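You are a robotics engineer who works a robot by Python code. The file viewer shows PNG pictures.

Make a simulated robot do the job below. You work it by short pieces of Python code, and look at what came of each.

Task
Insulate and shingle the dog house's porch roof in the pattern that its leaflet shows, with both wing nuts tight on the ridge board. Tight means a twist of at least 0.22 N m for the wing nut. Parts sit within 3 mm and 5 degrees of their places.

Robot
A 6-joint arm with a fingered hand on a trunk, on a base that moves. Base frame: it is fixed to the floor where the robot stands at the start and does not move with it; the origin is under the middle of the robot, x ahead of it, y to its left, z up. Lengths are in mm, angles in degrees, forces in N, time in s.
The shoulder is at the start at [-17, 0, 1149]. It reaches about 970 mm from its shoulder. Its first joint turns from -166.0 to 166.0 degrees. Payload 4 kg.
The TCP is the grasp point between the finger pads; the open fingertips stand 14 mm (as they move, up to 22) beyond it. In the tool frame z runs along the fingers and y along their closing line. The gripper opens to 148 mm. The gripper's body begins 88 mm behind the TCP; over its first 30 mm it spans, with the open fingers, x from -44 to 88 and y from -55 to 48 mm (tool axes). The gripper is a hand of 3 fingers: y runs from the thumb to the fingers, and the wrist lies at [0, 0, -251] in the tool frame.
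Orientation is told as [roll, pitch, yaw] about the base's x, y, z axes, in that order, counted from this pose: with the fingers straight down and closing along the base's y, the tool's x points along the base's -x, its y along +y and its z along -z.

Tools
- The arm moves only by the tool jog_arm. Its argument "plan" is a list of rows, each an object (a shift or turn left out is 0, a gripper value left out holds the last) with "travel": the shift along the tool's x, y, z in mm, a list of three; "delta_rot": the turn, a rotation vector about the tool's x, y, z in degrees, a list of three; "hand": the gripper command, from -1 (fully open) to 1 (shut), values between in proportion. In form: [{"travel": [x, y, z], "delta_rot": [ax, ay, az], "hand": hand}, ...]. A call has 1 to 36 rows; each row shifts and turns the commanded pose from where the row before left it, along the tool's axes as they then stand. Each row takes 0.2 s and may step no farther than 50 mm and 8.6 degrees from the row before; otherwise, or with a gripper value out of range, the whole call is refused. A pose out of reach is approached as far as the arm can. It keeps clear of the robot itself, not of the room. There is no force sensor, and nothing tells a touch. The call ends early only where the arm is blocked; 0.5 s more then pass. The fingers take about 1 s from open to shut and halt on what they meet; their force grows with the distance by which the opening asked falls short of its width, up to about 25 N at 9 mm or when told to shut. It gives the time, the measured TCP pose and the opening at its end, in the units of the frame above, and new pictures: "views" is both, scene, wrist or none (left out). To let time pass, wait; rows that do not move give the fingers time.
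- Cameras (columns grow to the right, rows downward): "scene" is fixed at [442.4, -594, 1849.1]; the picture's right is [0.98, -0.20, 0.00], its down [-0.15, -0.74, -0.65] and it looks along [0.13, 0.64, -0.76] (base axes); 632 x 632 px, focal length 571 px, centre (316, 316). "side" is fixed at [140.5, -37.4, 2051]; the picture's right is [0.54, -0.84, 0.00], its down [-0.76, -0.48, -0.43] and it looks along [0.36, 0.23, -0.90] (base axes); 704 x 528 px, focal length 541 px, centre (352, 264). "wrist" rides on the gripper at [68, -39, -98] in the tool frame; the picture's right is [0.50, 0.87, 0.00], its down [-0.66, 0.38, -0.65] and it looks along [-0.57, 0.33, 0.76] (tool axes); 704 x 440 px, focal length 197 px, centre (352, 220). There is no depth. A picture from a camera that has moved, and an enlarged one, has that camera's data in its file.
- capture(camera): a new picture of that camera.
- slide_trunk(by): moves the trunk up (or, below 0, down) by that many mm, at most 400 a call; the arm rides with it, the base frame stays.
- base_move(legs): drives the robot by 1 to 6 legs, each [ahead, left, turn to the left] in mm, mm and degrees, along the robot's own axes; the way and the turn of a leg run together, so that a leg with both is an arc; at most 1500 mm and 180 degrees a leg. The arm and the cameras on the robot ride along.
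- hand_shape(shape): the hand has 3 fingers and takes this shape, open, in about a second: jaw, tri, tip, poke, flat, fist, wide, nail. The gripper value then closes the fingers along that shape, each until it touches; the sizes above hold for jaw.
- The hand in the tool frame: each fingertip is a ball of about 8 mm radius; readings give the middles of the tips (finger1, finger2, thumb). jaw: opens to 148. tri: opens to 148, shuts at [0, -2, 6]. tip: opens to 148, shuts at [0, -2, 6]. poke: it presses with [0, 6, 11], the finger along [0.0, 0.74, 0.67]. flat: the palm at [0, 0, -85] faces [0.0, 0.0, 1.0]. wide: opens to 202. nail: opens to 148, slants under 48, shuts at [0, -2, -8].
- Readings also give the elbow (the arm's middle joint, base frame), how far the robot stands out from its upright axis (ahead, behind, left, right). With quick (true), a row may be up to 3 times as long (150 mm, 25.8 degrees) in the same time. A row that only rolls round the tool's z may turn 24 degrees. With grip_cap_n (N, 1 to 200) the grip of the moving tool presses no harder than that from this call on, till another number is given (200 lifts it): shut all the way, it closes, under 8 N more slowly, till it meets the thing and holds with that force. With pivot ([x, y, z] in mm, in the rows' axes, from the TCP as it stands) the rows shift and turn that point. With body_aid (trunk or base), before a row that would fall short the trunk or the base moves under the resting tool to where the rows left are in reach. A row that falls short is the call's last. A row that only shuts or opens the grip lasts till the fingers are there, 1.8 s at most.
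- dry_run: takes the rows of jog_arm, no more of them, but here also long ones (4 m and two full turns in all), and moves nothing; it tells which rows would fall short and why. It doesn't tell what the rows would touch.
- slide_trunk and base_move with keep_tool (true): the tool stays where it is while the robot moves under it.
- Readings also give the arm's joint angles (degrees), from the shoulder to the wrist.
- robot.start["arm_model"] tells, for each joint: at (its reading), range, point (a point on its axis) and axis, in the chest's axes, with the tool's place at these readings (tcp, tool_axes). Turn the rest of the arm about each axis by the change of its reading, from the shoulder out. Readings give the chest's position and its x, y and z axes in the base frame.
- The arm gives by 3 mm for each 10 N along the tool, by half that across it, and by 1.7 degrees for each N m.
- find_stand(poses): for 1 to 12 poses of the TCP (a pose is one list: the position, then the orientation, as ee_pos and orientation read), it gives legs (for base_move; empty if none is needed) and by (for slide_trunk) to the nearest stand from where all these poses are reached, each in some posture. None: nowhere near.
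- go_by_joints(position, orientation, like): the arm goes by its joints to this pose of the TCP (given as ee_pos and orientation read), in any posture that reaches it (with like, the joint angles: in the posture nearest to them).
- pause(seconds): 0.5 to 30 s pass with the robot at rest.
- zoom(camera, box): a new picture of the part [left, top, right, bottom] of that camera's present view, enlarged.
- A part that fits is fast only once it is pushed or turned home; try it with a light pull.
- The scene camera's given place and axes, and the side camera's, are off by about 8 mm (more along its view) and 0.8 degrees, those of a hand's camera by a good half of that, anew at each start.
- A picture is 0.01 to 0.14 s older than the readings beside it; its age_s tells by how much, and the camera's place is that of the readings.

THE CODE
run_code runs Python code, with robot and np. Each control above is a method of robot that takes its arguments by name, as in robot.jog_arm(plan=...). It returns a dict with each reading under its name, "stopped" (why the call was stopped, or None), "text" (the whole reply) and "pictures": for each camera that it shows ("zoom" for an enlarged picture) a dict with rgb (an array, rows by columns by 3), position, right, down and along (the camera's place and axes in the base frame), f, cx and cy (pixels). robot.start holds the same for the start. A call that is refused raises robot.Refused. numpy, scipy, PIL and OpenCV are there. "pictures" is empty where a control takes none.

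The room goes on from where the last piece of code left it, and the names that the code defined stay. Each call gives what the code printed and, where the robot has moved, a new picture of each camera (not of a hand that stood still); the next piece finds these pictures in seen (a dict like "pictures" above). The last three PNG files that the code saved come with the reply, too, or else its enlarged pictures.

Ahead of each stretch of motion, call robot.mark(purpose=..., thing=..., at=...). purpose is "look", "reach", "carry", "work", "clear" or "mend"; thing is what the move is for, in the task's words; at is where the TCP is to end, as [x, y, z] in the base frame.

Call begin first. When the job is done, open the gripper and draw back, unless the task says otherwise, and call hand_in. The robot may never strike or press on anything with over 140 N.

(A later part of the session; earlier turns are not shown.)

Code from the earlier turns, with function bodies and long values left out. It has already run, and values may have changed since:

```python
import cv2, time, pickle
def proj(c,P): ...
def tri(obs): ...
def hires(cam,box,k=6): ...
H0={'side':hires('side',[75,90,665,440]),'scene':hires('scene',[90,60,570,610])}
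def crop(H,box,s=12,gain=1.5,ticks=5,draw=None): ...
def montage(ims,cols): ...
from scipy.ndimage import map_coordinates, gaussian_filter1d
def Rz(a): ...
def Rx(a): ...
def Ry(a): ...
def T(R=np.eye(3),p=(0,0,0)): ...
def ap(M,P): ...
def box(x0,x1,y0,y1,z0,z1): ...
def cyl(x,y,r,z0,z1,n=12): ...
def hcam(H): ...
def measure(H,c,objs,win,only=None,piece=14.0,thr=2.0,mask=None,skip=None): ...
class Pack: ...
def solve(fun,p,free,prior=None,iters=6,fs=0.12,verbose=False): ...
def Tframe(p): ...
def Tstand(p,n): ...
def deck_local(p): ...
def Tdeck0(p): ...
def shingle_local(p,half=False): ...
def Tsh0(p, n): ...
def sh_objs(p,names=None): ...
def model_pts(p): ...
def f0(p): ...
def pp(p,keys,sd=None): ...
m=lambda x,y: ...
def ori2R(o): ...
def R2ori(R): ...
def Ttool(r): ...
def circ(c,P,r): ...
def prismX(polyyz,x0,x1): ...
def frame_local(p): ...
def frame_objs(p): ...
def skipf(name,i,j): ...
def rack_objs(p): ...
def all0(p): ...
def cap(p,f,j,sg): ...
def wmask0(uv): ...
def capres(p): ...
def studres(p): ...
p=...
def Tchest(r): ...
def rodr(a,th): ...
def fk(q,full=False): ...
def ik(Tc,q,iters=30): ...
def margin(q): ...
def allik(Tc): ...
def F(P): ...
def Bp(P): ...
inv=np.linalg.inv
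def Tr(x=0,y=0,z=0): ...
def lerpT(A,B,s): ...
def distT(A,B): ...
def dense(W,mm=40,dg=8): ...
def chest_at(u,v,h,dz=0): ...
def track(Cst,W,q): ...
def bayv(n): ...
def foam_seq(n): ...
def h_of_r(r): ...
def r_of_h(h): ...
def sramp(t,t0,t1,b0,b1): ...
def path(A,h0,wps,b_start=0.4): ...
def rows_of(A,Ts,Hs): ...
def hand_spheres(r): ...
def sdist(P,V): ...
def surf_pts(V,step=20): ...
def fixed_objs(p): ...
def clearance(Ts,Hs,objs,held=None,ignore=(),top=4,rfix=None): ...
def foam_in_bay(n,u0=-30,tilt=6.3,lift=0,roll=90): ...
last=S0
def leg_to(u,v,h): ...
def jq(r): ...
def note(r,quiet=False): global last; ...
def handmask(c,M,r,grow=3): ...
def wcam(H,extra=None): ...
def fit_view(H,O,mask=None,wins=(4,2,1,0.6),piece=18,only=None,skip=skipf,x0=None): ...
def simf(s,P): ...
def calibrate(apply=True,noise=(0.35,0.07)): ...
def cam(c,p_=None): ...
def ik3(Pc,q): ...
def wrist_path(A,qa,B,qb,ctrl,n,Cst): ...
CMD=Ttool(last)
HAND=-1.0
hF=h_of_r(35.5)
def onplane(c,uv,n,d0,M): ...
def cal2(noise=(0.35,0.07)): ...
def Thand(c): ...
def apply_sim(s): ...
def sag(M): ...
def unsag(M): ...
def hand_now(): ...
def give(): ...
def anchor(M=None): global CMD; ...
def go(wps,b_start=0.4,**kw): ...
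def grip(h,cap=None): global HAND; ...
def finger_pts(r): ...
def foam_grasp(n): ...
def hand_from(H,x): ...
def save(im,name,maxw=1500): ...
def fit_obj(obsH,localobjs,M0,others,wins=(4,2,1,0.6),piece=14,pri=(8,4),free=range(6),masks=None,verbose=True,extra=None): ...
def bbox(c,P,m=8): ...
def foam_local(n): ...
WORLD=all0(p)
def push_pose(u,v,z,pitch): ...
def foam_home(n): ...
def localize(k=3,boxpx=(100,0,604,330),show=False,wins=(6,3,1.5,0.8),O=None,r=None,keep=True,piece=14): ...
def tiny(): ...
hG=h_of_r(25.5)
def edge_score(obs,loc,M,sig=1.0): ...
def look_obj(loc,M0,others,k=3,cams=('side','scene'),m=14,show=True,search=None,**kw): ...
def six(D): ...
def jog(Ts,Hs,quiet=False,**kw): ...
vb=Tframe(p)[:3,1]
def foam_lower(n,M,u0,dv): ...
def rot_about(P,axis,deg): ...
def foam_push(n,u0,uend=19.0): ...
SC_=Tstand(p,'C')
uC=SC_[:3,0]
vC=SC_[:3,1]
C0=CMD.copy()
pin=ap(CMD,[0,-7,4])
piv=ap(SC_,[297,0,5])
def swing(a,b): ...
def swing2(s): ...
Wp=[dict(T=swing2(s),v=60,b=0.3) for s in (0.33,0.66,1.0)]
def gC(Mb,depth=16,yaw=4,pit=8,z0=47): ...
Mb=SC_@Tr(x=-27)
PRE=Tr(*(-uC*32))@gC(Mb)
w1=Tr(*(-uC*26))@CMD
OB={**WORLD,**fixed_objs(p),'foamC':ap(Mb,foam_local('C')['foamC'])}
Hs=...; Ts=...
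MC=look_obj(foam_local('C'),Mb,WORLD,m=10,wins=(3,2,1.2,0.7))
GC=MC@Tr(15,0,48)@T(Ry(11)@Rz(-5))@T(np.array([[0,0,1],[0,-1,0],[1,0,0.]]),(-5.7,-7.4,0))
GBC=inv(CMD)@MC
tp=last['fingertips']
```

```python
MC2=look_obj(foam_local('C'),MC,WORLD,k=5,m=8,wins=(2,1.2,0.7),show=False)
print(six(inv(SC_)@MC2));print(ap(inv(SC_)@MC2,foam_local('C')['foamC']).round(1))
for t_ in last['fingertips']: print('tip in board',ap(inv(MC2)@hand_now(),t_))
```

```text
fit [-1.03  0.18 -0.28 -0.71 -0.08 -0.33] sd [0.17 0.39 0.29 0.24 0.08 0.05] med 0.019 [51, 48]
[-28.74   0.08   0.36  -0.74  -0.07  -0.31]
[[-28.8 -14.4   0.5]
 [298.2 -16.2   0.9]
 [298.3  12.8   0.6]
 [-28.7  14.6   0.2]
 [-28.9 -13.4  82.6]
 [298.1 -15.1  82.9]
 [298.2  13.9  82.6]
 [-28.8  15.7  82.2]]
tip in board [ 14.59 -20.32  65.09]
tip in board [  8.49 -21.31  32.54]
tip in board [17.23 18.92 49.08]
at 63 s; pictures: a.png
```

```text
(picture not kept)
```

```python
GBC=inv(CMD)@MC2
robot.mark(purpose='carry',thing='narrow insulation board',at=(foam_in_bay('C',u0=-40)@inv(GBC))[:3,3].round().tolist())
C0=CMD.copy();pin=ap(C0,[0,-8,4]);R1=rot_about(pin,[0,0,1],1.0)@rot_about(pin,vC,-5)@C0
go([dict(T=Tr(z=28)@R1,v=70,b=0.3),dict(T=Tr(z=122)@R1,v=140,b=0.4)])
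MC=look_obj(foam_local('C'),CMD@GBC,WORLD,search=12,m=22)
print(six(inv(CMD@GBC)@MC))
for t_ in last['fingertips']: print('tip in board',ap(inv(MC)@hand_now(),t_))
```

```text
t 64.6 stopped None | pos [296.9, 402.8, 1000.9] [4.6, 84.1, -159.4] F [ 29.85 338.49 173.51] | w 36.6 tips [[17.9, 13.8, 4.3], [-16.3, 13.9, 3.9], [0.1, -26.9, 5.9]] | q [-24.2  52.1  95.1  44.  -65.1  69. ]
   err(tool) [0.7  0.18 1.42] [0.02 0.1  0.09]
   chain err (base) [-0.33 -2.56  2.6 ] [-0.15 -0.08 -0.15]
   fit [ 1.65 -1.2   0.53  0.77 -0.38  0.39] sd [0.13 0.14 0.19 0.06 0.06 0.04] med 0.046 [73, 76]
[-0.84 -0.75  1.32  0.68  2.61 -1.62]
tip in board [ 15.02 -20.95  67.15]
tip in board [  9.57 -21.17  33.39]
tip in board [16.11 19.53 48.82]
at 65 s; pictures: scene, wrist, side, a.png
```

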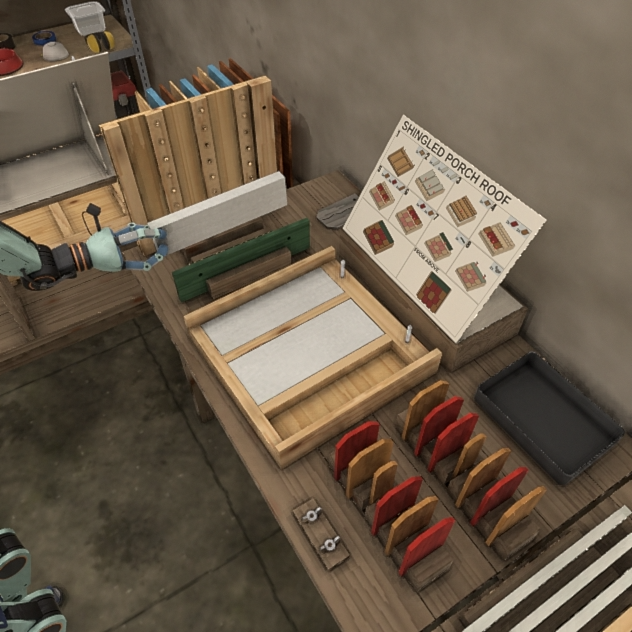

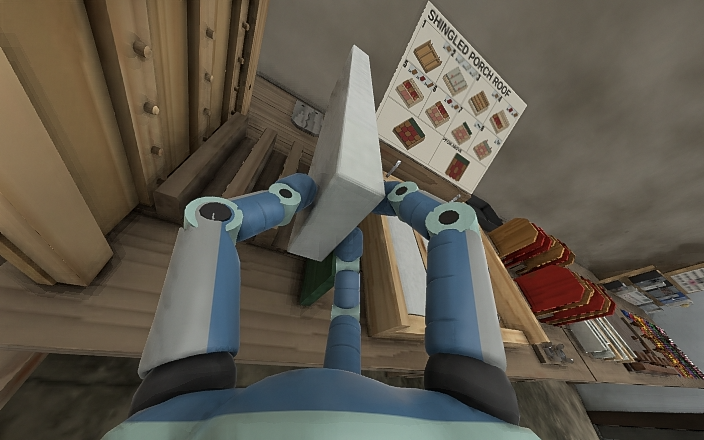

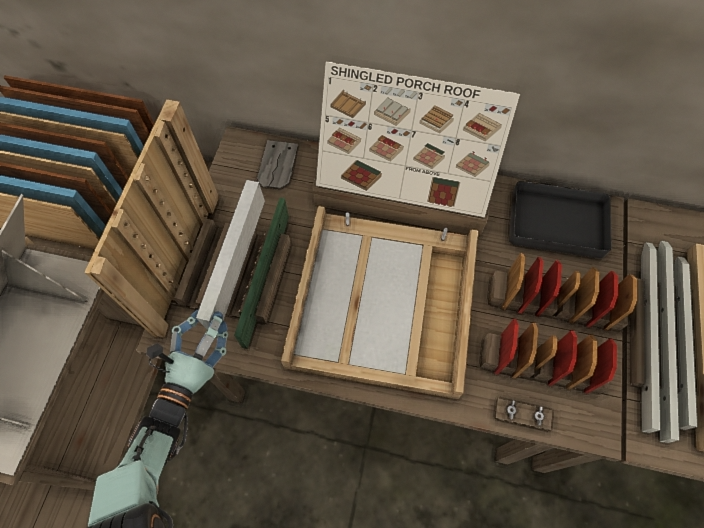

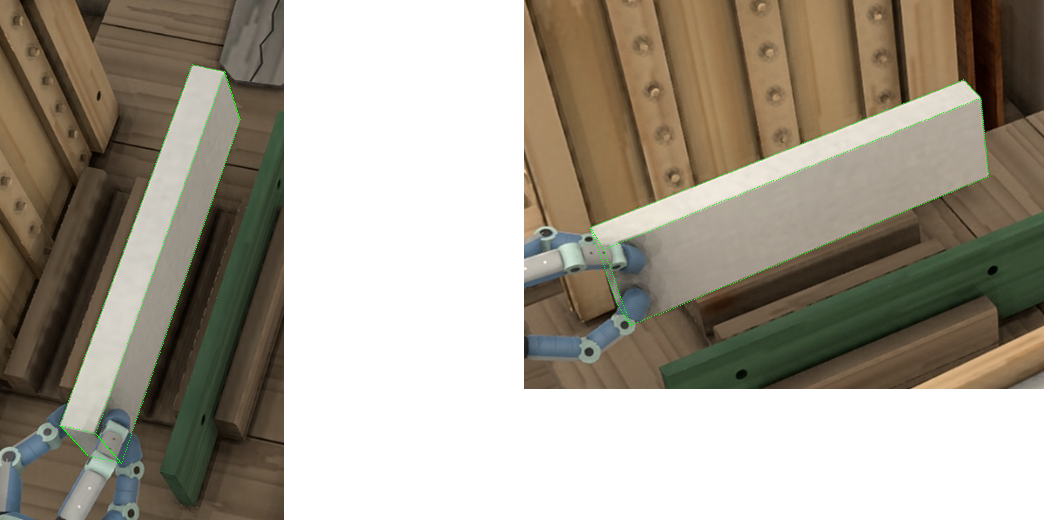

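```python
anchor()
GB=inv(CMD)@MC
tgt=Tr(*(vb*1.0))@foam_in_bay('C',u0=-42,tilt=3,lift=56)@inv(GB)
mid=lerpT(CMD,tgt,0.35);mid[2,3]=CMD[2,3]
held=surf_pts(ap(GB,foam_local('C')['foamC']))
Ts,Hs=path(CMD,HAND,[dict(T=mid,v=200,w=40,b=0.7),dict(T=tgt,v=200,w=40,b=0.7)],0.5)
cl=clearance(Ts,Hs,{**WORLD,**fixed_objs(p)},held,rfix=28);print(len(Ts),cl)
Q=track(Tchest(last),Ts,jq(last));print(min(margin(q) for q in Q))
print(clearance([foam_in_bay('C',u0=-42,tilt=6.4)@inv(GB)],[hF],{**WORLD,**fixed_objs(p)},top=2))
assert cl[0][1][0]>6
jog(Ts,Hs)
MC=look_obj(foam_local('C'),CMD@GB,WORLD,search=6,k=4,m=8)
print(six(inv(CMD@GB)@MC));print(F(ap(MC,foam_local('C')['foamC'])).round(1),p['r2a'],-p['W'])
```

```text
anchor shift [1.01 0.6  0.69] [-0.    0.04  0.08]
15 [(('held', 'railR'), (10.9, 14)), (('held', 'ridge'), (27.3, 2)), (('hand', 'ridge'), (30.6, 0, 9)), (('hand', 'beamE'), (31.8, 13, 14))]
28.430268301112093
[(('hand', 'table'), (2.3, 0, 15)), (('hand', 'beamE'), (17.5, 0, 12))]
t 68.1 stopped None | pos [419.2, -50.7, 937.1] [89.9, -0.7, -76.2] F [ -30.15 -127.36  109.71] | w 37.0 tips [[17.9, 13.8, 4.3], [-16.3, 13.9, 3.9], [0.1, -26.9, 5.9]] | q [ 30.6  58.8 111.5 -13.4 -86.2   3.4]
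   err(tool) [ 2.79 -1.41  0.7 ] [ 0.2  -0.23 -0.02]
   chain err (base) [-2.2  -0.85  3.04] [-0.25  0.15 -0.41]
   fit [1.01 2.83 3.55 0.88 0.5  0.22] sd [0.2  0.35 0.15 0.19 0.04 0.1 ] med 0.094 [73, 83]
[ 1.8   2.78  3.32  0.83 -0.5   0.24]
[[ -38.7 -176.4  115.1]
 [ 287.8 -173.6   96.7]
 [ 286.1 -173.1   67.7]
 [ -40.3 -176.    86.2]
 [ -39.3  -94.4  116.4]
 [ 287.1  -91.6   97.9]
 [ 285.5  -91.1   68.9]
 [ -41.   -94.    87.4]] -97.02810597730266 -181.95391596575922
at 68 s; pictures: scene, wrist, side, a.png
```

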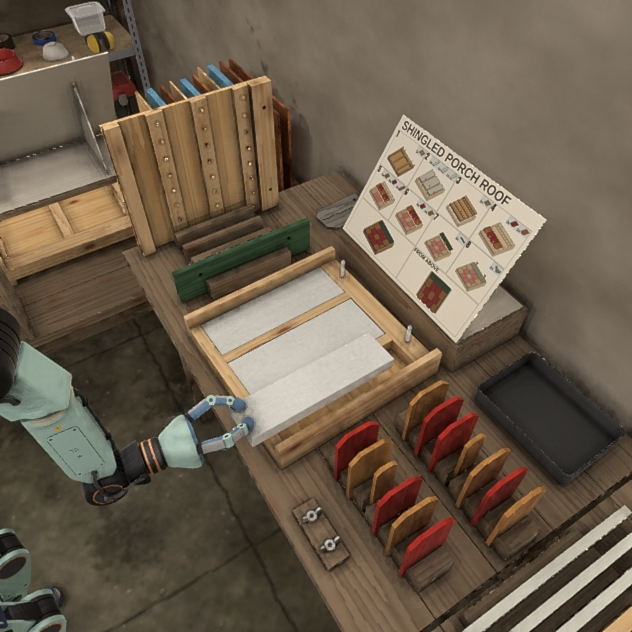

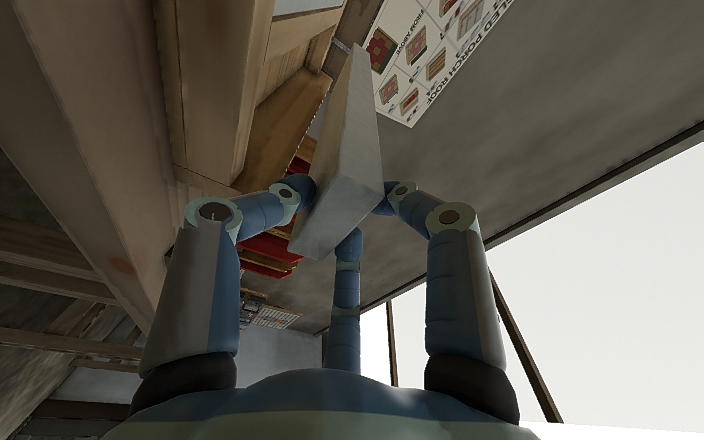

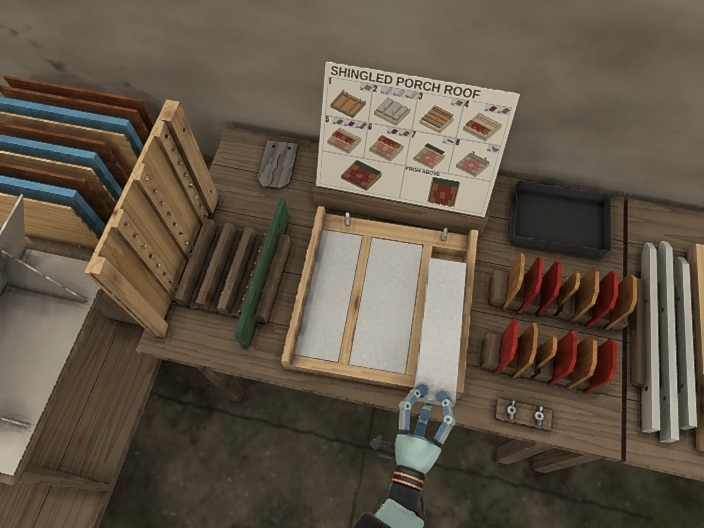

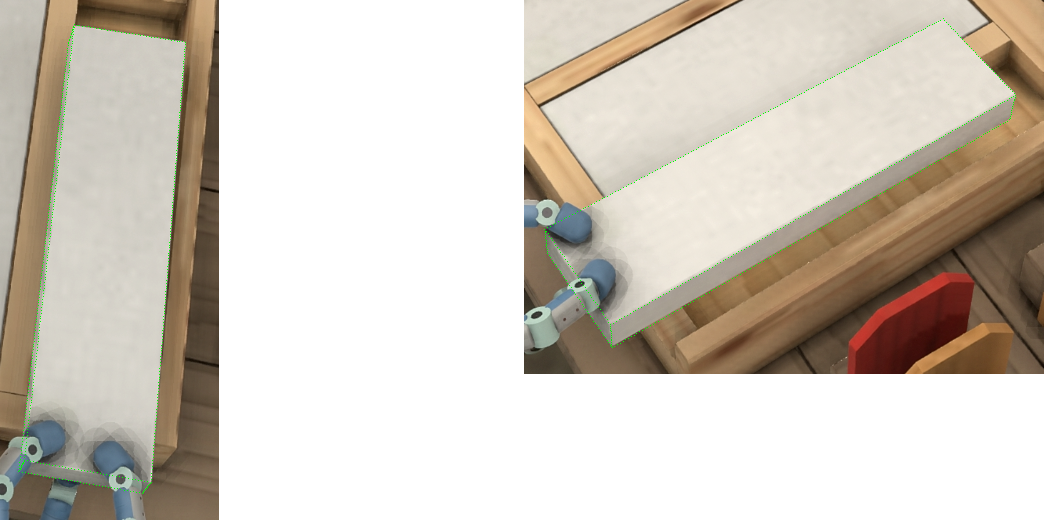

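```python
MC=look_obj(foam_local('C'),MC,WORLD,k=5,m=6,wins=(1.5,1.0,0.6,0.4),show=False)
print(F(ap(MC,foam_local('C')['foamC'])).round(1)[[0,1,4,5]])
def foam_lower(n,M,u0,dv,dv2):
    GB=inv(CMD)@M
    tilt=np.degrees(np.arcsin(30/(p['FL']+u0-p['be'])))-0.25
    tgt=foam_in_bay(n,u0=u0,tilt=tilt,lift=1.0)@inv(GB)
    a00=Tr(*(vb*dv))@foam_in_bay(n,u0=u0,tilt=3,lift=54)@inv(GB)
    a0=Tr(*(vb*dv))@foam_in_bay(n,u0=u0,tilt=5,lift=46)@inv(GB)
    a1=rot_about(Bp([u0,bayv(n),0]),[0,0,1],np.degrees(dv2/327))@foam_in_bay(n,u0=u0,tilt=tilt-0.3,lift=34)@inv(GB)
    a2=rot_about(Bp([u0,bayv(n),0]),[0,0,1],np.degrees(dv2/327))@foam_in_bay(n,u0=u0,tilt=tilt,lift=20)@inv(GB)
    Ts,Hs=path(CMD,HAND,[dict(T=a00,v=30,w=12,b=0.2),dict(T=a0,v=50,w=12,b=0.3),dict(T=a1,v=50,w=12,b=0.3),dict(T=a2,v=45,w=12,b=0.3),dict(T=tgt,v=45,w=12,b=0.4)],0.2)
    return Ts,Hs,GB,tgt@GB
Ts,Hs,GB,goal=foam_lower('C',MC,-42,1.0,-1.2)
jog(Ts,Hs)
MC=look_obj(foam_local('C'),CMD@GB,WORLD,search=4,k=4,m=8)
print(F(ap(MC,foam_local('C')['foamC'])).round(1))
```

```text
fit [-0.02 -0.03 -0.03  0.2   0.01  0.04] sd [0.2  0.34 0.14 0.19 0.04 0.1 ] med 0.093 [73, 82]
[[ -38.7 -176.5  115.2]
 [ 287.7 -173.7   96.5]
 [ -39.3  -94.5  116.7]
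 [ 287.1  -91.7   98. ]]
t 70.4 stopped None | pos [421.2, -55.6, 888.1] [87.1, -2.2, -76.4] F [ -30.18 -132.65   60.71] | w 37.0 tips [[17.9, 13.8, 4.3], [-16.3, 13.9, 3.9], [0.1, -26.9, 5.9]] | q [ 30.8  64.3 107.5 -13.5 -84.9   1.4]
   err(tool) [ 1.67 -0.72  0.63] [ 0.1 -0.1 -0. ]
   chain err (base) [-2.01 -2.14  3.68] [-0.21  0.06 -0.28]
   fit [-0.85 -2.4  -0.08 -2.3  -0.04  0.05] sd [0.25 0.57 0.24 0.36 0.07 0.14] med 0.118 [72, 46]
[[ -38.9 -180.    69.3]
 [ 286.  -179.8   32.7]
 [ 282.7 -181.     3.9]
 [ -42.2 -181.2   40.5]
 [ -39.3  -98.1   66. ]
 [ 285.6  -97.9   29.4]
 [ 282.3  -99.     0.6]
 [ -42.6  -99.2   37.2]]
at 70 s; pictures: scene, wrist, side, a.png
```

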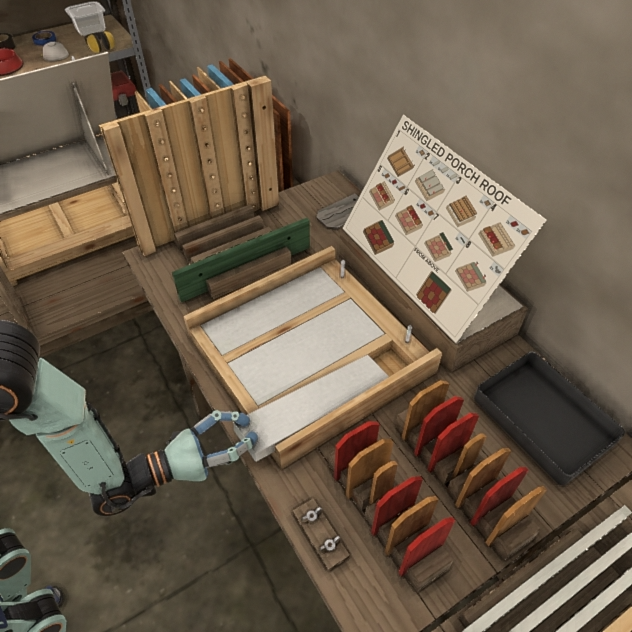

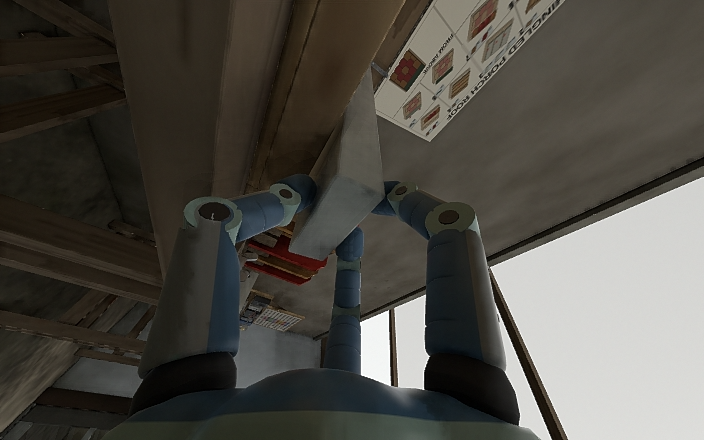

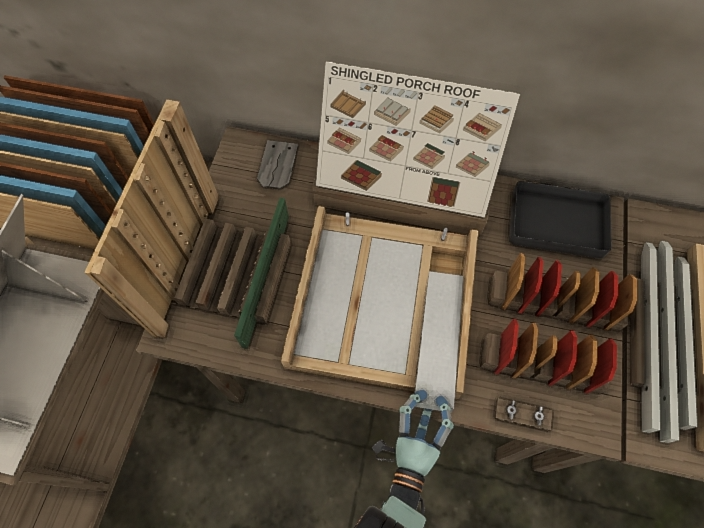

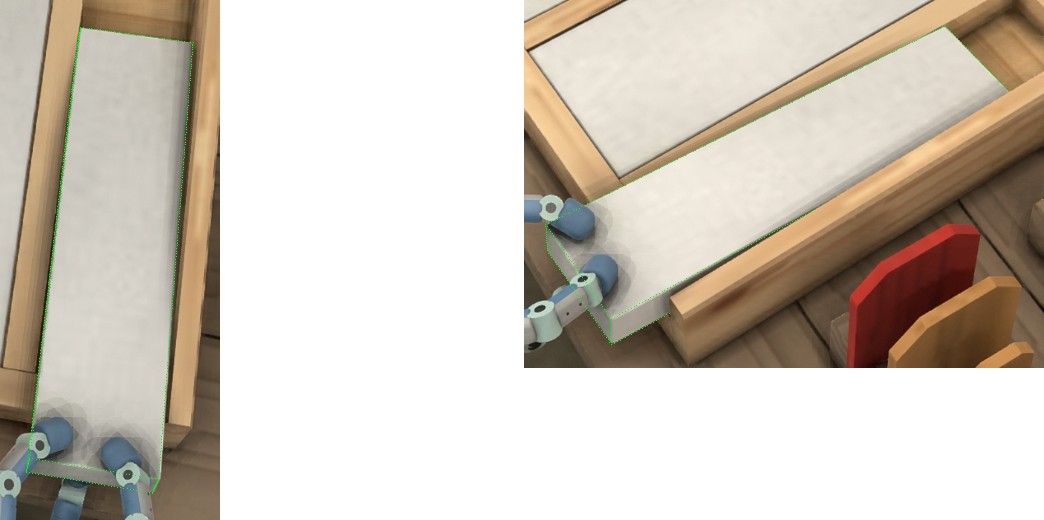

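```python
anchor(localize(O={**WORLD,'_c':ap(MC,foam_local('C')['foamC'])},r=26,boxpx=(150,0,500,330)))
Ts,Hs=foam_push('C',-42.5,uend=20.8)
print(len(Ts),clearance(Ts,Hs,{**WORLD,**fixed_objs(p)},top=4))
robot.mark(purpose='work',thing='narrow insulation board',at=Ts[-1][:3,3].round().tolist())
jog(Ts,Hs);tiny()
```

```text
view [-1.24 -2.11 -0.11 -0.17  0.18 -0.01] sd [0.57 0.55 0.55 0.07 0.08 0.12] med 0.068 71
   anchor shift [ 2.09 -0.94  0.43] [-0.08 -0.26 -0.24]
thumb [ -26.71 -133.61   23.36]
16 [(('hand', 'beamE'), (3.2, 15, 14)), (('hand', 'table'), (4.1, 2, 15)), (('hand', '_floor'), (18.6, 1, 12)), (('hand', 'railR'), (19.4, 1, 6))]
t 74.5 stopped None | pos [478.1, -40.3, 910.8] [68.9, 0.2, -67.1] F [  28.26 -140.22   83.41] | w 55.7 tips [[30.9, 17.4, 5.8], [-29.6, 18.0, 6.3], [0.7, -34.1, 5.4]] | q [ 33.4  54.1  98.8 -32.7 -51.1  15.8]
   err(tool) [-0.03 -0.61  0.57] [0.1  0.51 0.02]
   chain err (base) [-1.97 -1.95  2.75] [-0.25 -0.01  0.05]
at 75 s; pictures: scene, wrist, side, a.png
```

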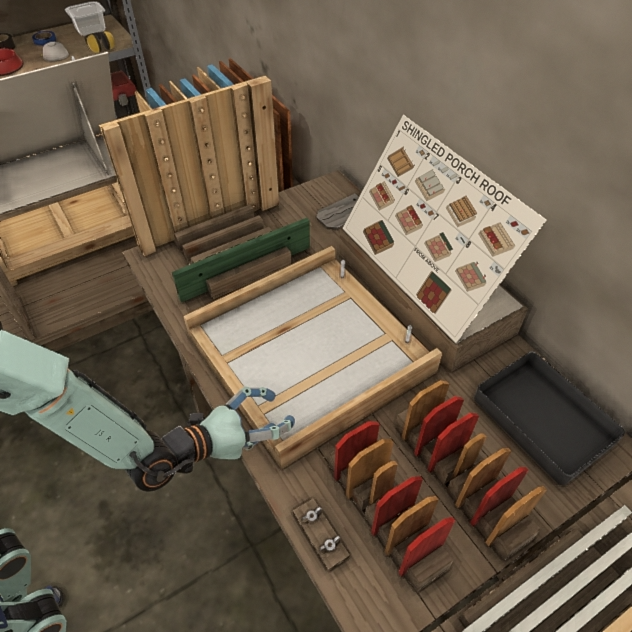

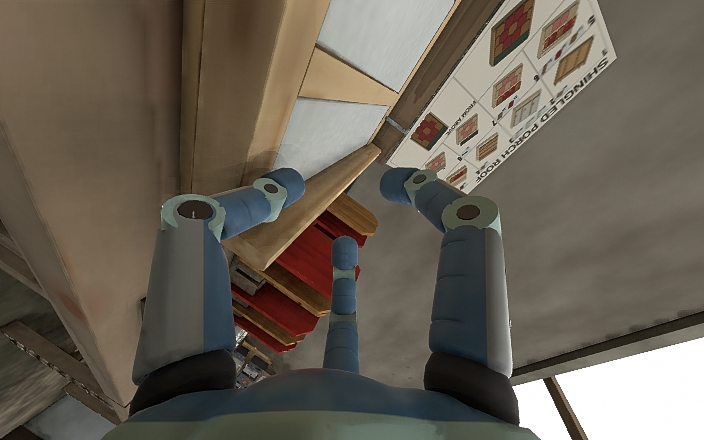

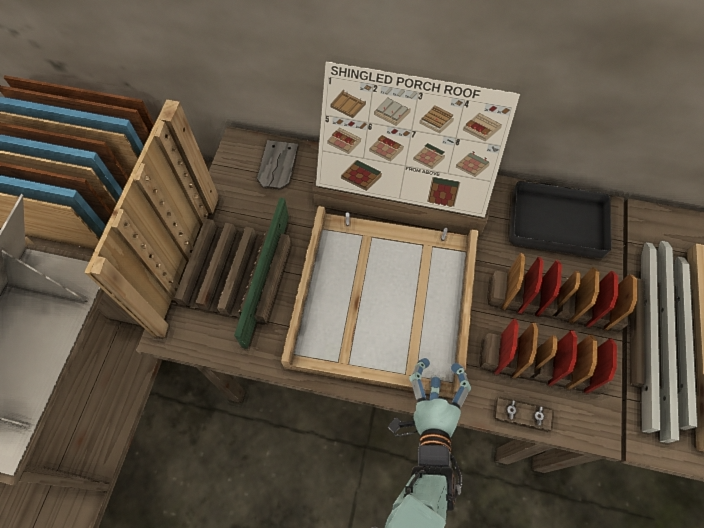

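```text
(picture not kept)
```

```python
def foam_objs(): return {'foam'+n:ap(foam_home(n),foam_local(n)['foam'+n]) for n in 'ABC'}
s=cal2(noise=(0.8,0.07))
H3={'side':hires('side',[80,92,300,345]),'scene':hires('scene',[92,70,312,305])}
save(montage([crop(H3['scene'],[130,180,290,270],s=6,ticks=10),crop(H3['side'],[150,175,260,330],s=4.5,ticks=10)],2),'a.png',1900)
```

```text
s=-0.07±0.08, a=-0.00±0.02, tx=-0.16±0.48, ty=-0.43±0.31, tz=0.98±0.31, wrist0=5.12±0.17, wrist1=-0.50±0.33, wrist2=-1.89±0.39, wrist3=0.22±0.03, wrist4=0.17±0.02, wrist5=-0.12±0.02, dipw=8.04±0.16, pipw=8.79±0.21, 0fdipr=78.07±0.18, 0fdipz=-16.45±0.65, 0fpipr=66.50±0.18, 0fpipz=-48.74±0.61, 0tdipr=78.80±0.21, 0tdipz=-17.23±0.58, 0tpipr=66.89±0.26, 0tpipz=-48.23±0.58, 1fdipr=49.62±0.26, 1fdipz=-11.10±0.58, 1fpipr=58.38±0.21, 1fpipz=-44.01±0.56, 1tdipr=44.18±0.27, 1tdipz=-15.51±0.56, 1tpipr=61.02±0.23, 1tpipz=-44.86±0.54
med 0.06956069058179243 [ 0.  -0.2 -0.1 -0.5  0.3  0.8 -0.   0.   0.  -0.3 -0.5 -0.8 -0.2  0.4 -0.1  0.2 -0.2  0.6 -0.4 -0.1 -0.7 -0.  -0.5  0.9 -1.2 -0.4 -0.3 -0.2 -0.6 -0.4  0.6
 -0.1 -0.1  0.1 -0.3 -0.6  0.2  0.3 -0.7 -0.6 -0.8 -1.1]
  view 0 [-0.56  0.45 -0.28 -0.02  0.03 -0.  ]
  view 1 [ 0.69 -0.08  0.    0.   -0.05  0.03]
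  view 2 [-0.95  0.2   0.44  0.09 -0.09  0.13]
  view 3 [ 0.8   0.8  -0.36  0.01 -0.11  0.01]
  view 4 [ 0.05 -0.98  0.47  0.04 -0.01  0.06]
  view 5 [ 0.32  1.01 -0.69 -0.02 -0.    0.03]
  view 6 [-0.43  0.29  0.69  0.02  0.02 -0.04]
  view 7 [-0.34 -0.01  0.94 -0.06  0.06 -0.07]
  view 8 [ 0.49  0.28 -0.08  0.01  0.06 -0.03]
  view 9 [ 0.12 -0.79 -0.14 -0.    0.06 -0.01]
at 75 s; pictures: a.png
```

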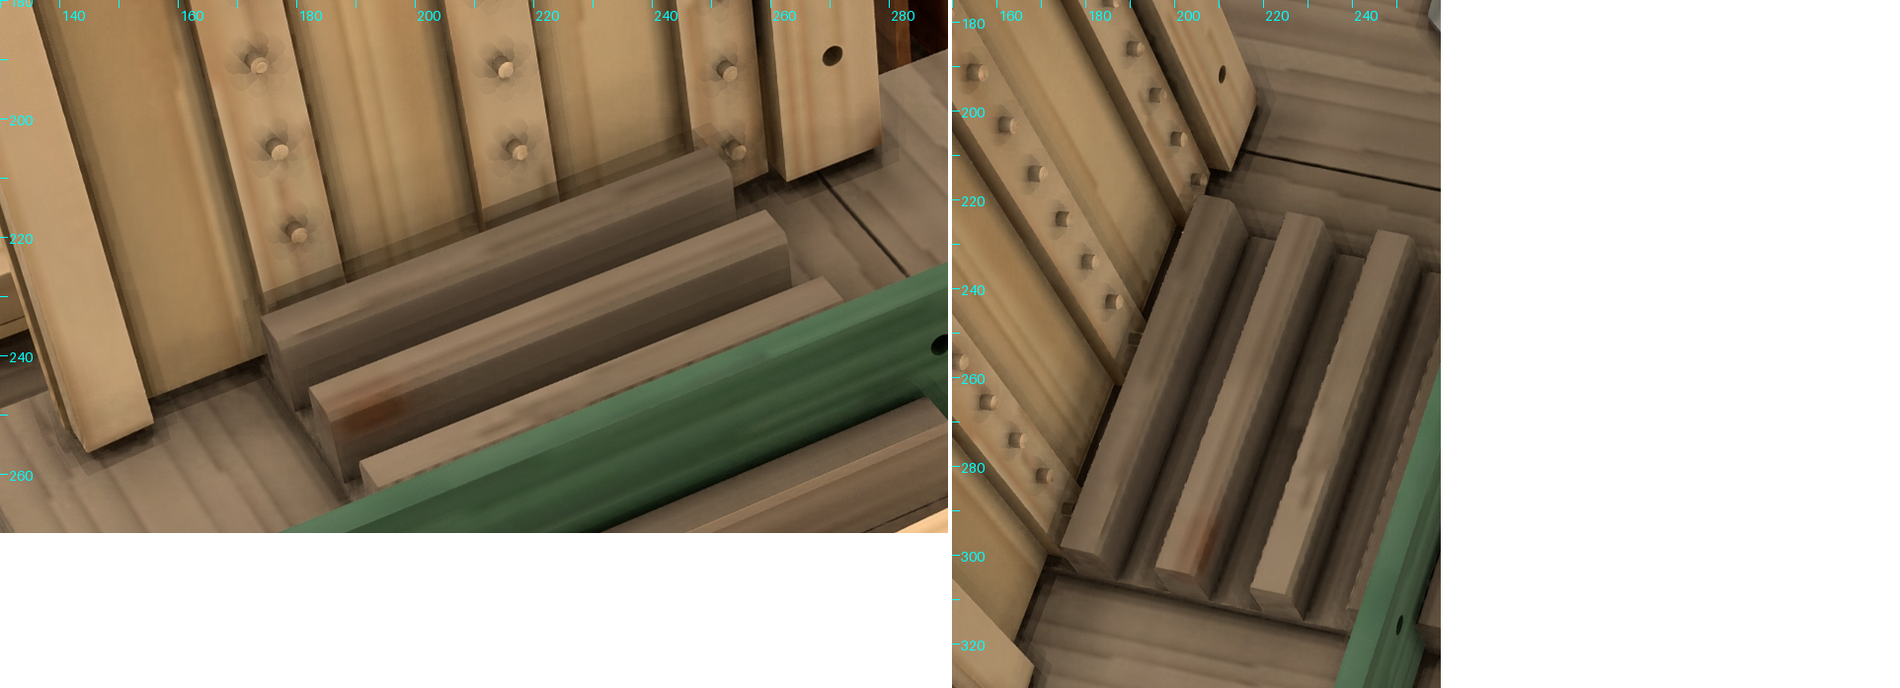

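```python
apply_sim(s)
a=lambda x,y:(80+x/10,170+y/10);b=lambda x,y:(125+x/11,92+y/11);c1=lambda x,y:(95+x/16,105+y/16);c2=lambda x,y:(180+x/14,70+(y-724)/14)
def deck_static():
    return {k:ap(Tdeck0(p),v) for k,v in deck_local(p).items()}
# refine the deck in its slot
dk='Dx Dy Da Dl dW dL dt dr drh de0 de1 deh0 deh1 db0 dbp dbw dbh0 dbh1'.split()
rest={'_ridge':rack_objs(p)['ridge'],'_rk':ap(Tstand(p,'G'),box(68,295,-32,250,-8,41))}
def skipd(name,i,j): return name in('deckB0','deckB1','deckB2','deckE') and {i,j} in ({0,4},{1,5})
for win in (0.5,0.35):
    O={**deck_static(),**rest};PK={c:Pack(measure(H3[c],cam(c),O,win,skip=skipd,piece=10)) for c in H3}
    f1=lambda q:(np.concatenate([PK[c].res(cam(c),{k:ap(Tdeck0(q),v) for k,v in deck_local(q).items()}) for c in PK]),np.zeros(0))
    p,sd,med=solve(f1,p,dk,{k:(p[k],0.5) for k in dk},iters=3,fs=0.05)
pp(p,dk,sd);print(med)
Di=inv(Tdeck0(p))
for nm,u1,u2 in [('b0p0',a(486,546),c1(1008,308)),('b0p1',a(572,662),c1(1076,596)),('b1p0',a(695,88),c2(306,1293)),('b2p0',b(484,491),c2(886,1114)),('b2p1',b(556,641),c2(913,1364))]:
    P,e=tri([(cam('side'),u1),(cam('scene'),u2)]);print(nm,ap(Di,P),round(e,2))
def fit_circle(obs,M,x,y,z,r,win=1.0,free=('x','y','r'),sign=1,arc=None,verbose=True,iters=3):
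    """circle in the plane z of frame M; sign=1: dark inside"""
    q=dict(x=float(x),y=float(y),z=float(z),r=float(r));A=np.arange(32)*np.pi/16
    if arc is not None:A=np.radians(np.linspace(arc[0],arc[1],24))
    for it in range(iters):
        rows=[]
        for H,c in obs:
            if 'gl' not in H:H['gl']=np.log(cv2.GaussianBlur(H['img'].astype(np.float32),(0,0),0.7).mean(2)+12)
            k=H['k'];pt=lambda a,rr:proj(c,ap(M,np.c_[q['x']+rr*np.cos(a),q['y']+rr*np.sin(a),np.full(len(a),q['z'])]))
            u0=pt(A,q['r']);tg=pt(A+0.01,q['r'])-u0;n=np.c_[tg[:,1],-tg[:,0]];n/=np.linalg.norm(n,axis=1)[:,None];n*=np.sign(((pt(A,q['r']+0.1)-u0)*n).sum(1))[:,None]
            w_=win*(1 if it==0 else 0.6)*(2 if H['cam']=='wrist' else 1);offs=np.arange(-w_*k-1,w_*k+1.01,0.25);S=((u0-[H['x0'],H['y0']])*k-0.5)[:,None,:]+offs[None,:,None]*n[:,None,:]
            g=gaussian_filter1d(map_coordinates(H['gl'],[S[...,1],S[...,0]],order=1,mode='nearest'),2,axis=1,order=1)*400
            g=np.abs(g) if sign==0 else g*sign
            bi=g.argmax(1);rows.append((c,u0+n*offs[bi][:,None]/k,n,np.clip(g.max(1)/12,0,1)*((bi>1)&(bi<len(offs)-2))*(0.5 if H['cam']=='wrist' else 1)))
        f=lambda q:(np.concatenate([((proj(c,ap(M,np.c_[q['x']+q['r']*np.cos(A),q['y']+q['r']*np.sin(A),np.full(len(A),q['z'])]))-u)*n).sum(1)*w for c,u,n,w in rows]),np.zeros(0))
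        q,sd,med=solve(f,q,list(free),iters=3,fs=0.06)
    if verbose:print('   circle',{k:round(float(v),2) for k,v in q.items()},'med %.3f'%med)
    return q
ob=[(H3[c],cam(c)) for c in H3]
for y in (120,-120): fit_circle(ob,Tdeck0(p),378,y,p['drh'],5.2,free='xyzr')
ob0=[(H0[c],cam(c)) for c in ('side','scene')]
for y in (120,-120): fit_circle(ob0,Tframe(p),p['su'],y,p['sz'],3.2,free='xyzr',sign=0,win=0.4)
Gm=Tstand(p,'G')@T(Rx(90))
for x in (61,301): fit_circle(ob0,Gm,x,70,p['Gt']/2,5.2,free='xyzr',win=1.5)
pp(p,'su sv sz L GL Gw Gt zt bh rh W'.split())
# has the frame moved?
Hf=[(hires('side',[275,200,485,405],k=4),cam('side')),(hires('scene',[178,240,448,472],k=4),cam('scene'))]
Mf=fit_obj(Hf,{k:v for k,v in frame_local(p).items() if k[0]!='_'},Tframe(p),foam_objs(),wins=(1,0.5),masks=[handmask(c,CMD,36,4) for H,c in Hf])
for n in 'ABC':
    M=fit_obj(Hf,foam_local(n),foam_home(n),frame_objs(p),wins=(1,0.5),masks=[handmask(c,CMD,36,4) for H,c in Hf])
tiny()
```

```text
Dx=217.62±0.02, Dy=564.91±0.07, Da=20.08±0.01, Dl=0.03±0.01, dW=180.81±0.02, dL=399.65±0.06, dt=9.30±0.04, dr=347.62±0.05, drh=28.23±0.07, de0=2.50±0.07, de1=34.80±0.06, deh0=27.62±0.16, deh1=24.43±0.12, db0=96.31±0.05, dbp=104.93±0.02, dbw=38.04±0.06, dbh0=19.89±0.07, dbh1=16.82±0.07
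0.02306817654808993
b0p0 [116.61 158.19  25.01] 0.19
b0p1 [116.46 113.25  25.  ] 0.01
b1p0 [221.41 158.31  25.05] 0.05
b2p0 [325.86 158.82  25.88] 0.09
b2p1 [326.19 113.45  25.59] 0.18
   circle {'x': 376.63, 'y': 119.94, 'z': 28.23, 'r': 5.07} med 0.019
   circle {'x': 376.54, 'y': -119.97, 'z': 28.34, 'r': 5.06} med 0.022
   circle {'x': 376.64, 'y': 119.8, 'z': 83.4, 'r': 4.02} med 0.048
   circle {'x': 376.6, 'y': -119.99, 'z': 83.23, 'r': 3.96} med 0.065
   circle {'x': 60.69, 'y': 61.96, 'z': 7.02, 'r': 5.08} med 0.019
   circle {'x': 300.56, 'y': 62.02, 'z': 7.06, 'r': 5.04} med 0.027
su=377.33, sv=120.10, sz=83.27, L=399.79, GL=361.15, Gw=91.66, Gt=14.04, zt=828.39, bh=29.50, rh=60.96, W=181.83
   fit [ 0.01  0.02 -0.11 -0.   -0.04 -0.02] sd [0.03 0.04 0.08 0.01 0.02 0.01] med 0.048 [457, 482]
   fit [ 0.3  -0.82 -0.14 -0.93  0.01 -0.02] sd [0.1  0.19 0.11 0.07 0.03 0.05] med 0.019 [61, 60]
   fit [-0.68  0.74  0.24 -0.24  0.14 -0.21] sd [0.09 0.21 0.1  0.07 0.03 0.05] med 0.031 [64, 57]
   fit [-0.98 -0.89 -0.08 -0.03 -0.04  0.07] sd [0.19 0.52 0.13 0.35 0.03 0.08] med 0.017 [48, 29]
at 75 s; pictures: a.png
```

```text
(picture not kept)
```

```python
p['su']=376.7;p['sv']=120.0
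PEGX=[116.4,221.3,326.2];PEGY=[157.5-45*i for i in range(8)];PEGZ=25.2
def deck_full(p):
    o=deck_local(p)
    for i,x in enumerate(PEGX):
        for j,y in enumerate(PEGY): o['_peg%d_%d'%(i,j)]=cyl(x,y,3.6,17,PEGZ,6)
    return o
WORLD={**frame_objs(p),**foam_objs(),**deck_static(),**sh_objs(p),'ridge':rack_objs(p)['ridge'],'_rk':ap(Tstand(p,'G'),box(68,295,-32,250,-8,41))}
xb=p['db0']+p['dbp']+p['dbw']/2
def deck_grasp(thumb_ridge=True,dz=0,r=36):
    sg=1 if thumb_ridge else -1
    R=np.array([[0,-sg,0],[-sg,0,0],[0,0,-1.]])
    return T(R,(xb-sg*r/4,0,p['dt']+8+5.6+dz))
print(np.linalg.det(deck_grasp()[:3,:3]),xb)
Thome=Tframe(p)@Tr(z=p['bh'])
def deck_mid(a,v,z): return T(Rz(p['fa']*(1-a/90)+p['Da']*a/90)@Rx(a),Bp([xb+18*a/90,v,z]))@Tr(-xb,0,0)
for tr in (True,False):
  G=deck_grasp(tr)
  W=dense([Tdeck0(p)@G@Tr(z=-70),Tdeck0(p)@G,Tr(z=120)@Tdeck0(p)@G,deck_mid(90,200,300)@G,deck_mid(0,0,110)@G,Thome@G],60,10)
  for u,v,h in [(-350,80,8),(-350,0,8),(-380,120,8)]:
    Cst=chest_at(u,v,h)
    for q in allik(inv(Cst)@W[0]):
        Q=track(Cst,W,q)
        if Q is None: print(tr,u,v,'x');continue
        print(tr,u,v,'margin %.0f'%min(margin(x) for x in Q),'first',Q[0].round(),'last',Q[-1].round(),'elbow min',Q[:,2].min().round())
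```

```text
1.0 220.26051071806117
True -350 80 margin -14 first [ -0.  59.  80. -81. -84. -55.] last [  16.   45.   85. -178.  -44.  -10.] elbow min 75.0
True -350 80 margin 2 first [ -0.  59.  80.  99.  84. 125.] last [ 16.  45.  85.   2.  44. 170.] elbow min 75.0
True -350 0 margin -15 first [ -8.  61.  75. -76. -78. -53.] last [   8.   44.   87. -179.  -43.   -1.] elbow min 67.0
True -350 0 margin -7 first [ -8.  61.  75. 104.  78. 127.] last [  8.  44.  87.   1.  43. 179.] elbow min 67.0
True -380 120 margin -14 first [  4.  62.  72. -85. -86. -51.] last [  19.   50.   75. -177.  -49.  -13.] elbow min 64.0
True -380 120 margin 5 first [  4.  62.  72.  95.  86. 129.] last [ 19.  50.  75.   3.  49. 167.] elbow min 64.0
False -350 80 margin -14 first [  0.  61.  74. -82. -84. 128.] last [  16.   47.   80. -178.  -46.  171.] elbow min 69.0
False -350 80 margin 14 first [  0.  61.  74.  98.  84. -52.] last [16. 47. 80.  2. 46. -9.] elbow min 69.0
False -350 0 margin -15 first [ -7.  63.  69. -77. -78. 130.] last [   8.   46.   82. -179.  -46.  179.] elbow min 61.0
False -350 0 margin 20 first [ -7.  63.  69. 103.  78. -50.] last [ 8. 46. 82.  1. 46. -1.] elbow min 61.0
False -380 120 margin -14 first [  4.  65.  66. -85. -86. 133.] last [  19.   53.   69. -178.  -52.  168.] elbow min 58.0
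False -380 120 margin 11 first [  4.  65.  66.  95.  86. -47.] last [ 19.  53.  69.   2.  52. -12.] elbow min 58.0
at 75 s; pictures: none, as the robot has not moved
```

```python
GD=deck_grasp(True);hD=h_of_r(41)
stand=(-372,150,8)
Cn=chest_at(*stand);Cst=Tchest(last)
PRE=Tdeck0(p)@GD@Tr(z=-75)
qg=ik(inv(Cn)@PRE,[5,60,75,95,86,129])[0];print(qg)
B_=Cst@fk(qg);print(F(B_[:3,3]))
qa=jq(last)
def joint_path(A,qa,B,qb,n,Cst,bump=None,lag=0.0):
    EA=inv(Cst@fk(qa))@A;EB=inv(Cst@fk(qb))@B;Ts=[];Qs=[]
    for i in range(1,n+1):
        t=i/n;s=float(sramp(t,0.08,0.9,0.16,0.2));q=qa*(1-s)+qb*s
        if lag: s2=float(sramp(t,lag+0.08,0.9,0.16,0.2));q[3:]=qa[3:]*(1-s2)+qb[3:]*s2
        if bump is not None:q=q+np.array(bump)*np.sin(np.pi*float(sramp(t,0.05,0.9,0.1,0.2))**0.7)
        Qs.append(q);Ts.append(Cst@fk(q)@lerpT(EA,EB,s))
    return Ts,np.array(Qs)
Ts,Qs=joint_path(CMD,qa,B_,qg,34,Cst,bump=[0,-22,10,0,0,0],lag=0.05)
print(np.array([np.r_[F(M[:3,3]),F(M[:3,3]-251*M[:3,2])] for M in Ts])[::2].round())
rows=rows_of(CMD,Ts,[HAND]*len(Ts));print(max(np.linalg.norm(r['travel']) for r in rows),max(np.linalg.norm(r['delta_rot']) for r in rows))
print(clearance(Ts,[HAND]*len(Ts),{**WORLD,**fixed_objs(p)},top=5))
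```

```text
[  6.97  61.12  75.05  93.25  88.44 127.82]
[-50.3  342.7  181.46]
[[  31. -139.   98. -205. -139.  184.]
 [  39. -133.  155. -200. -131.  229.]
 [  44. -132.  202. -195. -117.  275.]
 [  45. -138.  218. -187. -100.  305.]
 [  37. -143.  210. -178.  -84.  325.]
 [  25. -135.  190. -168.  -69.  336.]
 [  11. -113.  162. -156.  -55.  340.]
 [  -3.  -75.  133. -144.  -41.  338.]
 [ -17.  -25.  106. -130.  -27.  330.]
 [ -29.   36.   86. -116.  -12.  317.]
 [ -38.  101.   77. -103.    4.  300.]
 [ -45.  168.   80.  -90.   20.  279.]
 [ -49.  229.   95.  -79.   38.  255.]
 [ -51.  282.  121.  -70.   57.  230.]
 [ -51.  318.  149.  -64.   74.  206.]
 [ -50.  335.  170.  -61.   85.  190.]
 [ -50.  342.  180.  -59.   91.  182.]]
33.738712275367 9.95851955915135
[(('hand', 'beamE'), (16.7, 0, 15)), (('hand', 'foamC'), (19.2, 0, 14)), (('hand', 'railL'), (24.0, 22, 12)), (('hand', 'ridge'), (28.9, 25, 13)), (('hand', 'railR'), (30.7, 0, 16))]
at 75 s; pictures: none, as the robot has not moved
```

```python
def joint_path(A,qa,B,qb,n,Cst,bump=None,lag=0.0,pw=1.0):
    EA=inv(Cst@fk(qa))@A;EB=inv(Cst@fk(qb))@B;Ts=[];Qs=[]
    for i in range(1,n+1):
        t=i/n;s=float(sramp(t,0.08,0.9,0.16,0.2));q=qa*(1-s)+qb*s
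        if lag: s2=float(sramp(t,lag+0.08,0.9,0.16,0.2));q[3:]=qa[3:]*(1-s2)+qb[3:]*s2
        if bump is not None:q=q+np.array(bump)*np.sin(np.pi*s**pw)
        Qs.append(q);Ts.append(Cst@fk(q)@lerpT(EA,EB,s))
    return Ts,np.array(Qs)
anchor()
Ts,Qs=joint_path(CMD,qa,B_,qg,28,Cst,bump=[0,-24,4,0,0,0],pw=1.15)
Hs=list(np.interp(range(28),[10,24],[HAND,hD]))
print(np.array([F(M[:3,3]) for M in Ts])[::2].round().tolist())
rows=rows_of(CMD,Ts,Hs);print(max(np.linalg.norm(r['travel']) for r in rows),max(np.linalg.norm(r['delta_rot']) for r in rows))
cl=clearance(Ts,Hs,{**WORLD,**fixed_objs(p)},top=5);print(cl)
sweep=[Tr(*((Cn[:3,3]-Cst[:3,3])*s_*[1,1,0]))@B_ for s_ in np.linspace(0,1,15)]
print(clearance(sweep,[hD]*15,{**WORLD,**fixed_objs(p)},top=4))
d=robot.dry_run(plan=rows);print(d['text'])
```

```text
anchor shift [-0.29 -0.07 -0.14] [0.09 0.51 0.01]
[[29.0, -142.0, 81.0], [35.0, -153.0, 88.0], [43.0, -167.0, 110.0], [45.0, -167.0, 138.0], [42.0, -147.0, 160.0], [35.0, -108.0, 174.0], [27.0, -50.0, 180.0], [17.0, 21.0, 181.0], [6.0, 100.0, 180.0], [-8.0, 179.0, 179.0], [-23.0, 249.0, 180.0], [-37.0, 303.0, 181.0], [-46.0, 332.0, 182.0], [-50.0, 342.0, 182.0]]
40.36227269369256 11.708064024850565
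[(('hand', 'beamE'), (2.4, 0, 14)), (('hand', 'foamC'), (6.2, 0, 13)), (('hand', 'railR'), (19.0, 3, 12)), (('hand', '_floor'), (30.7, 0, 16)), (('hand', 'raf2'), (32.7, 0, 15))]
[(('hand', 'ridge'), (1.7, 7, 25)), (('hand', 'railL'), (36.4, 0, 25)), (('hand', '_rk'), (52.4, 2, 25)), (('hand', 'deckB2'), (55.0, 14, 12))]
every row is in reach
fingertips at the last pose, as now bent (base frame): [[205.0, 376.0, 981.0], [204.0, 376.0, 1041.0], [254.0, 394.0, 1012.0]]
at 75 s; pictures: scene, wrist, side
```

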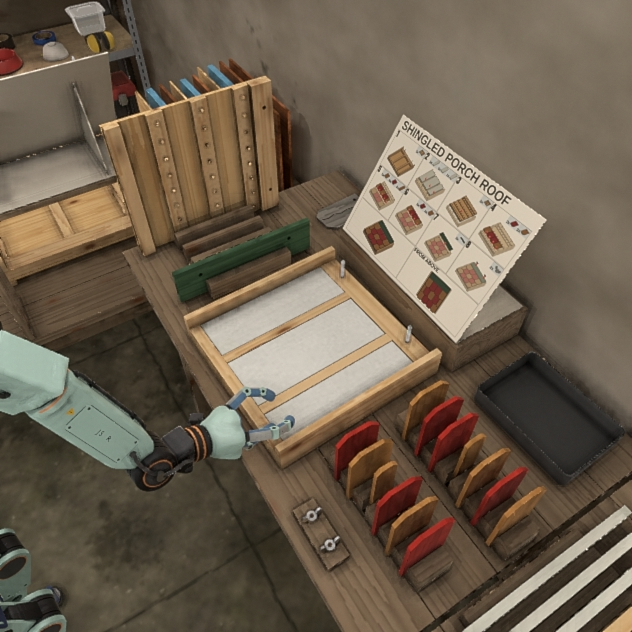

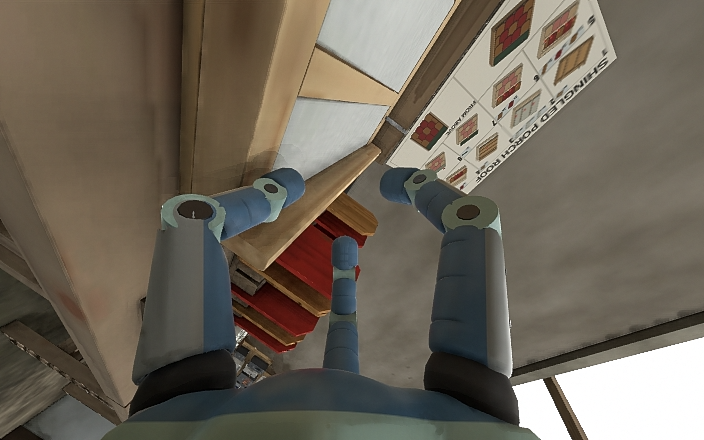

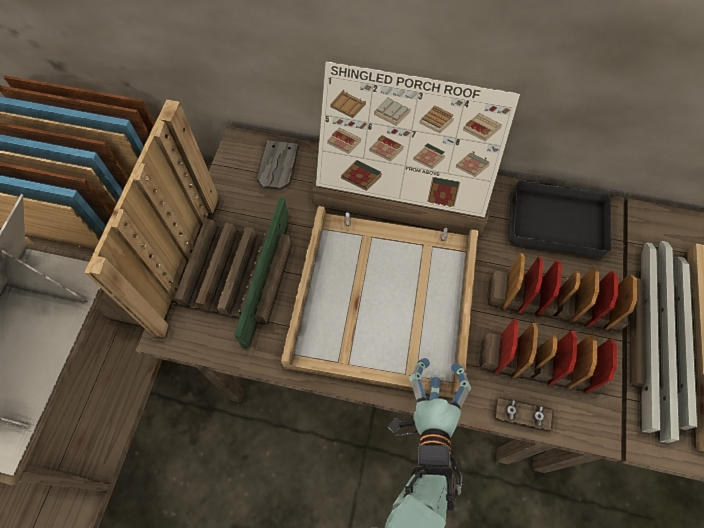

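```python
PRE=Tr(z=35)@Tdeck0(p)@GD@Tr(z=-75)
qg=ik(inv(Cn)@PRE,qg)[0];B_=Cst@fk(qg)
n=28
Ts,Qs=joint_path(CMD,qa,B_,qg,n,Cst,bump=[0,-20,4,0,0,0],pw=1.15)
lift=np.interp(range(n),[-1,0,1,2,4,8,13],[0,5,16,27,36,30,0])
Ts=[Tr(z=l)@M for l,M in zip(lift,Ts)]
Hs=list(np.interp(range(n),[10,24],[HAND,hD]))
cl=clearance(Ts,Hs,{**WORLD,**fixed_objs(p)},top=4);print(cl)
Qc=track(Cst,Ts,qa);print(Qc[-1],np.abs(np.diff(Qc,axis=0)).max(0),np.abs(Qc[:,4]).min())
# keep the wrist joints' even pace through the straight-wrist point: lift by the shoulder instead
Ts2=[]
for l,q,i in zip(lift,Qs,range(n)):
    q=q.copy();q[1]-=np.degrees(l/700);Ts2.append(Cst@fk(q)@inv(Cst@fk(Qs[i]))@Tr(z=-l)@Ts[i])
cl=clearance(Ts2,Hs,{**WORLD,**fixed_objs(p)},top=4);print(cl,[F(M[:3,3]).round().tolist() for M in Ts2[:6]])
assert cl[0][1][0]>4
robot.mark(purpose='reach',thing='roof deck',at=(Tdeck0(p)@GD)[:3,3].round().tolist())
ok=jog(Ts2,Hs,quick=True);print(qg)
```

```text
[(('hand', 'beamE'), (6.2, 0, 15)), (('hand', 'foamC'), (10.2, 0, 13)), (('hand', 'railR'), (27.8, 1, 12)), (('hand', 'raf2'), (32.6, 0, 15))]
[  7.01  56.94  77.12  93.16  88.36 129.93] [ 1.2   2.84  1.44 19.41  6.53 28.59] 1.6127481072285446
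[(('hand', 'beamE'), (6.0, 0, 15)), (('hand', 'foamC'), (10.2, 0, 13)), (('hand', 'railR'), (26.2, 1, 12)), (('hand', 'raf2'), (33.2, 0, 15))] [[31.0, -142.0, 86.0], [36.0, -147.0, 99.0], [42.0, -154.0, 114.0], [47.0, -162.0, 125.0], [50.0, -168.0, 139.0], [49.0, -170.0, 148.0]]
t 80.7 stopped None | pos [222.9, 377.2, 1046.0] [-142.2, -89.9, -107.8] F [-48.07 343.41 217.61] | w 66.1 tips [[34.7, 22.0, 5.6], [-34.7, 19.5, 5.7], [-0.1, -40.6, 6.3]] | q [  7.   56.9  76.8  93.3  88.3 130.2]
   err(tool) [ 0.35 -2.2   0.79] [ 0.42 -0.05 -0.06]
   chain err (base) [-1.   -0.52  1.18] [-0.19 -0.07 -0.36]
[  7.01  56.94  77.12  93.16  88.35 129.93]
at 81 s; pictures: scene, wrist, side
```

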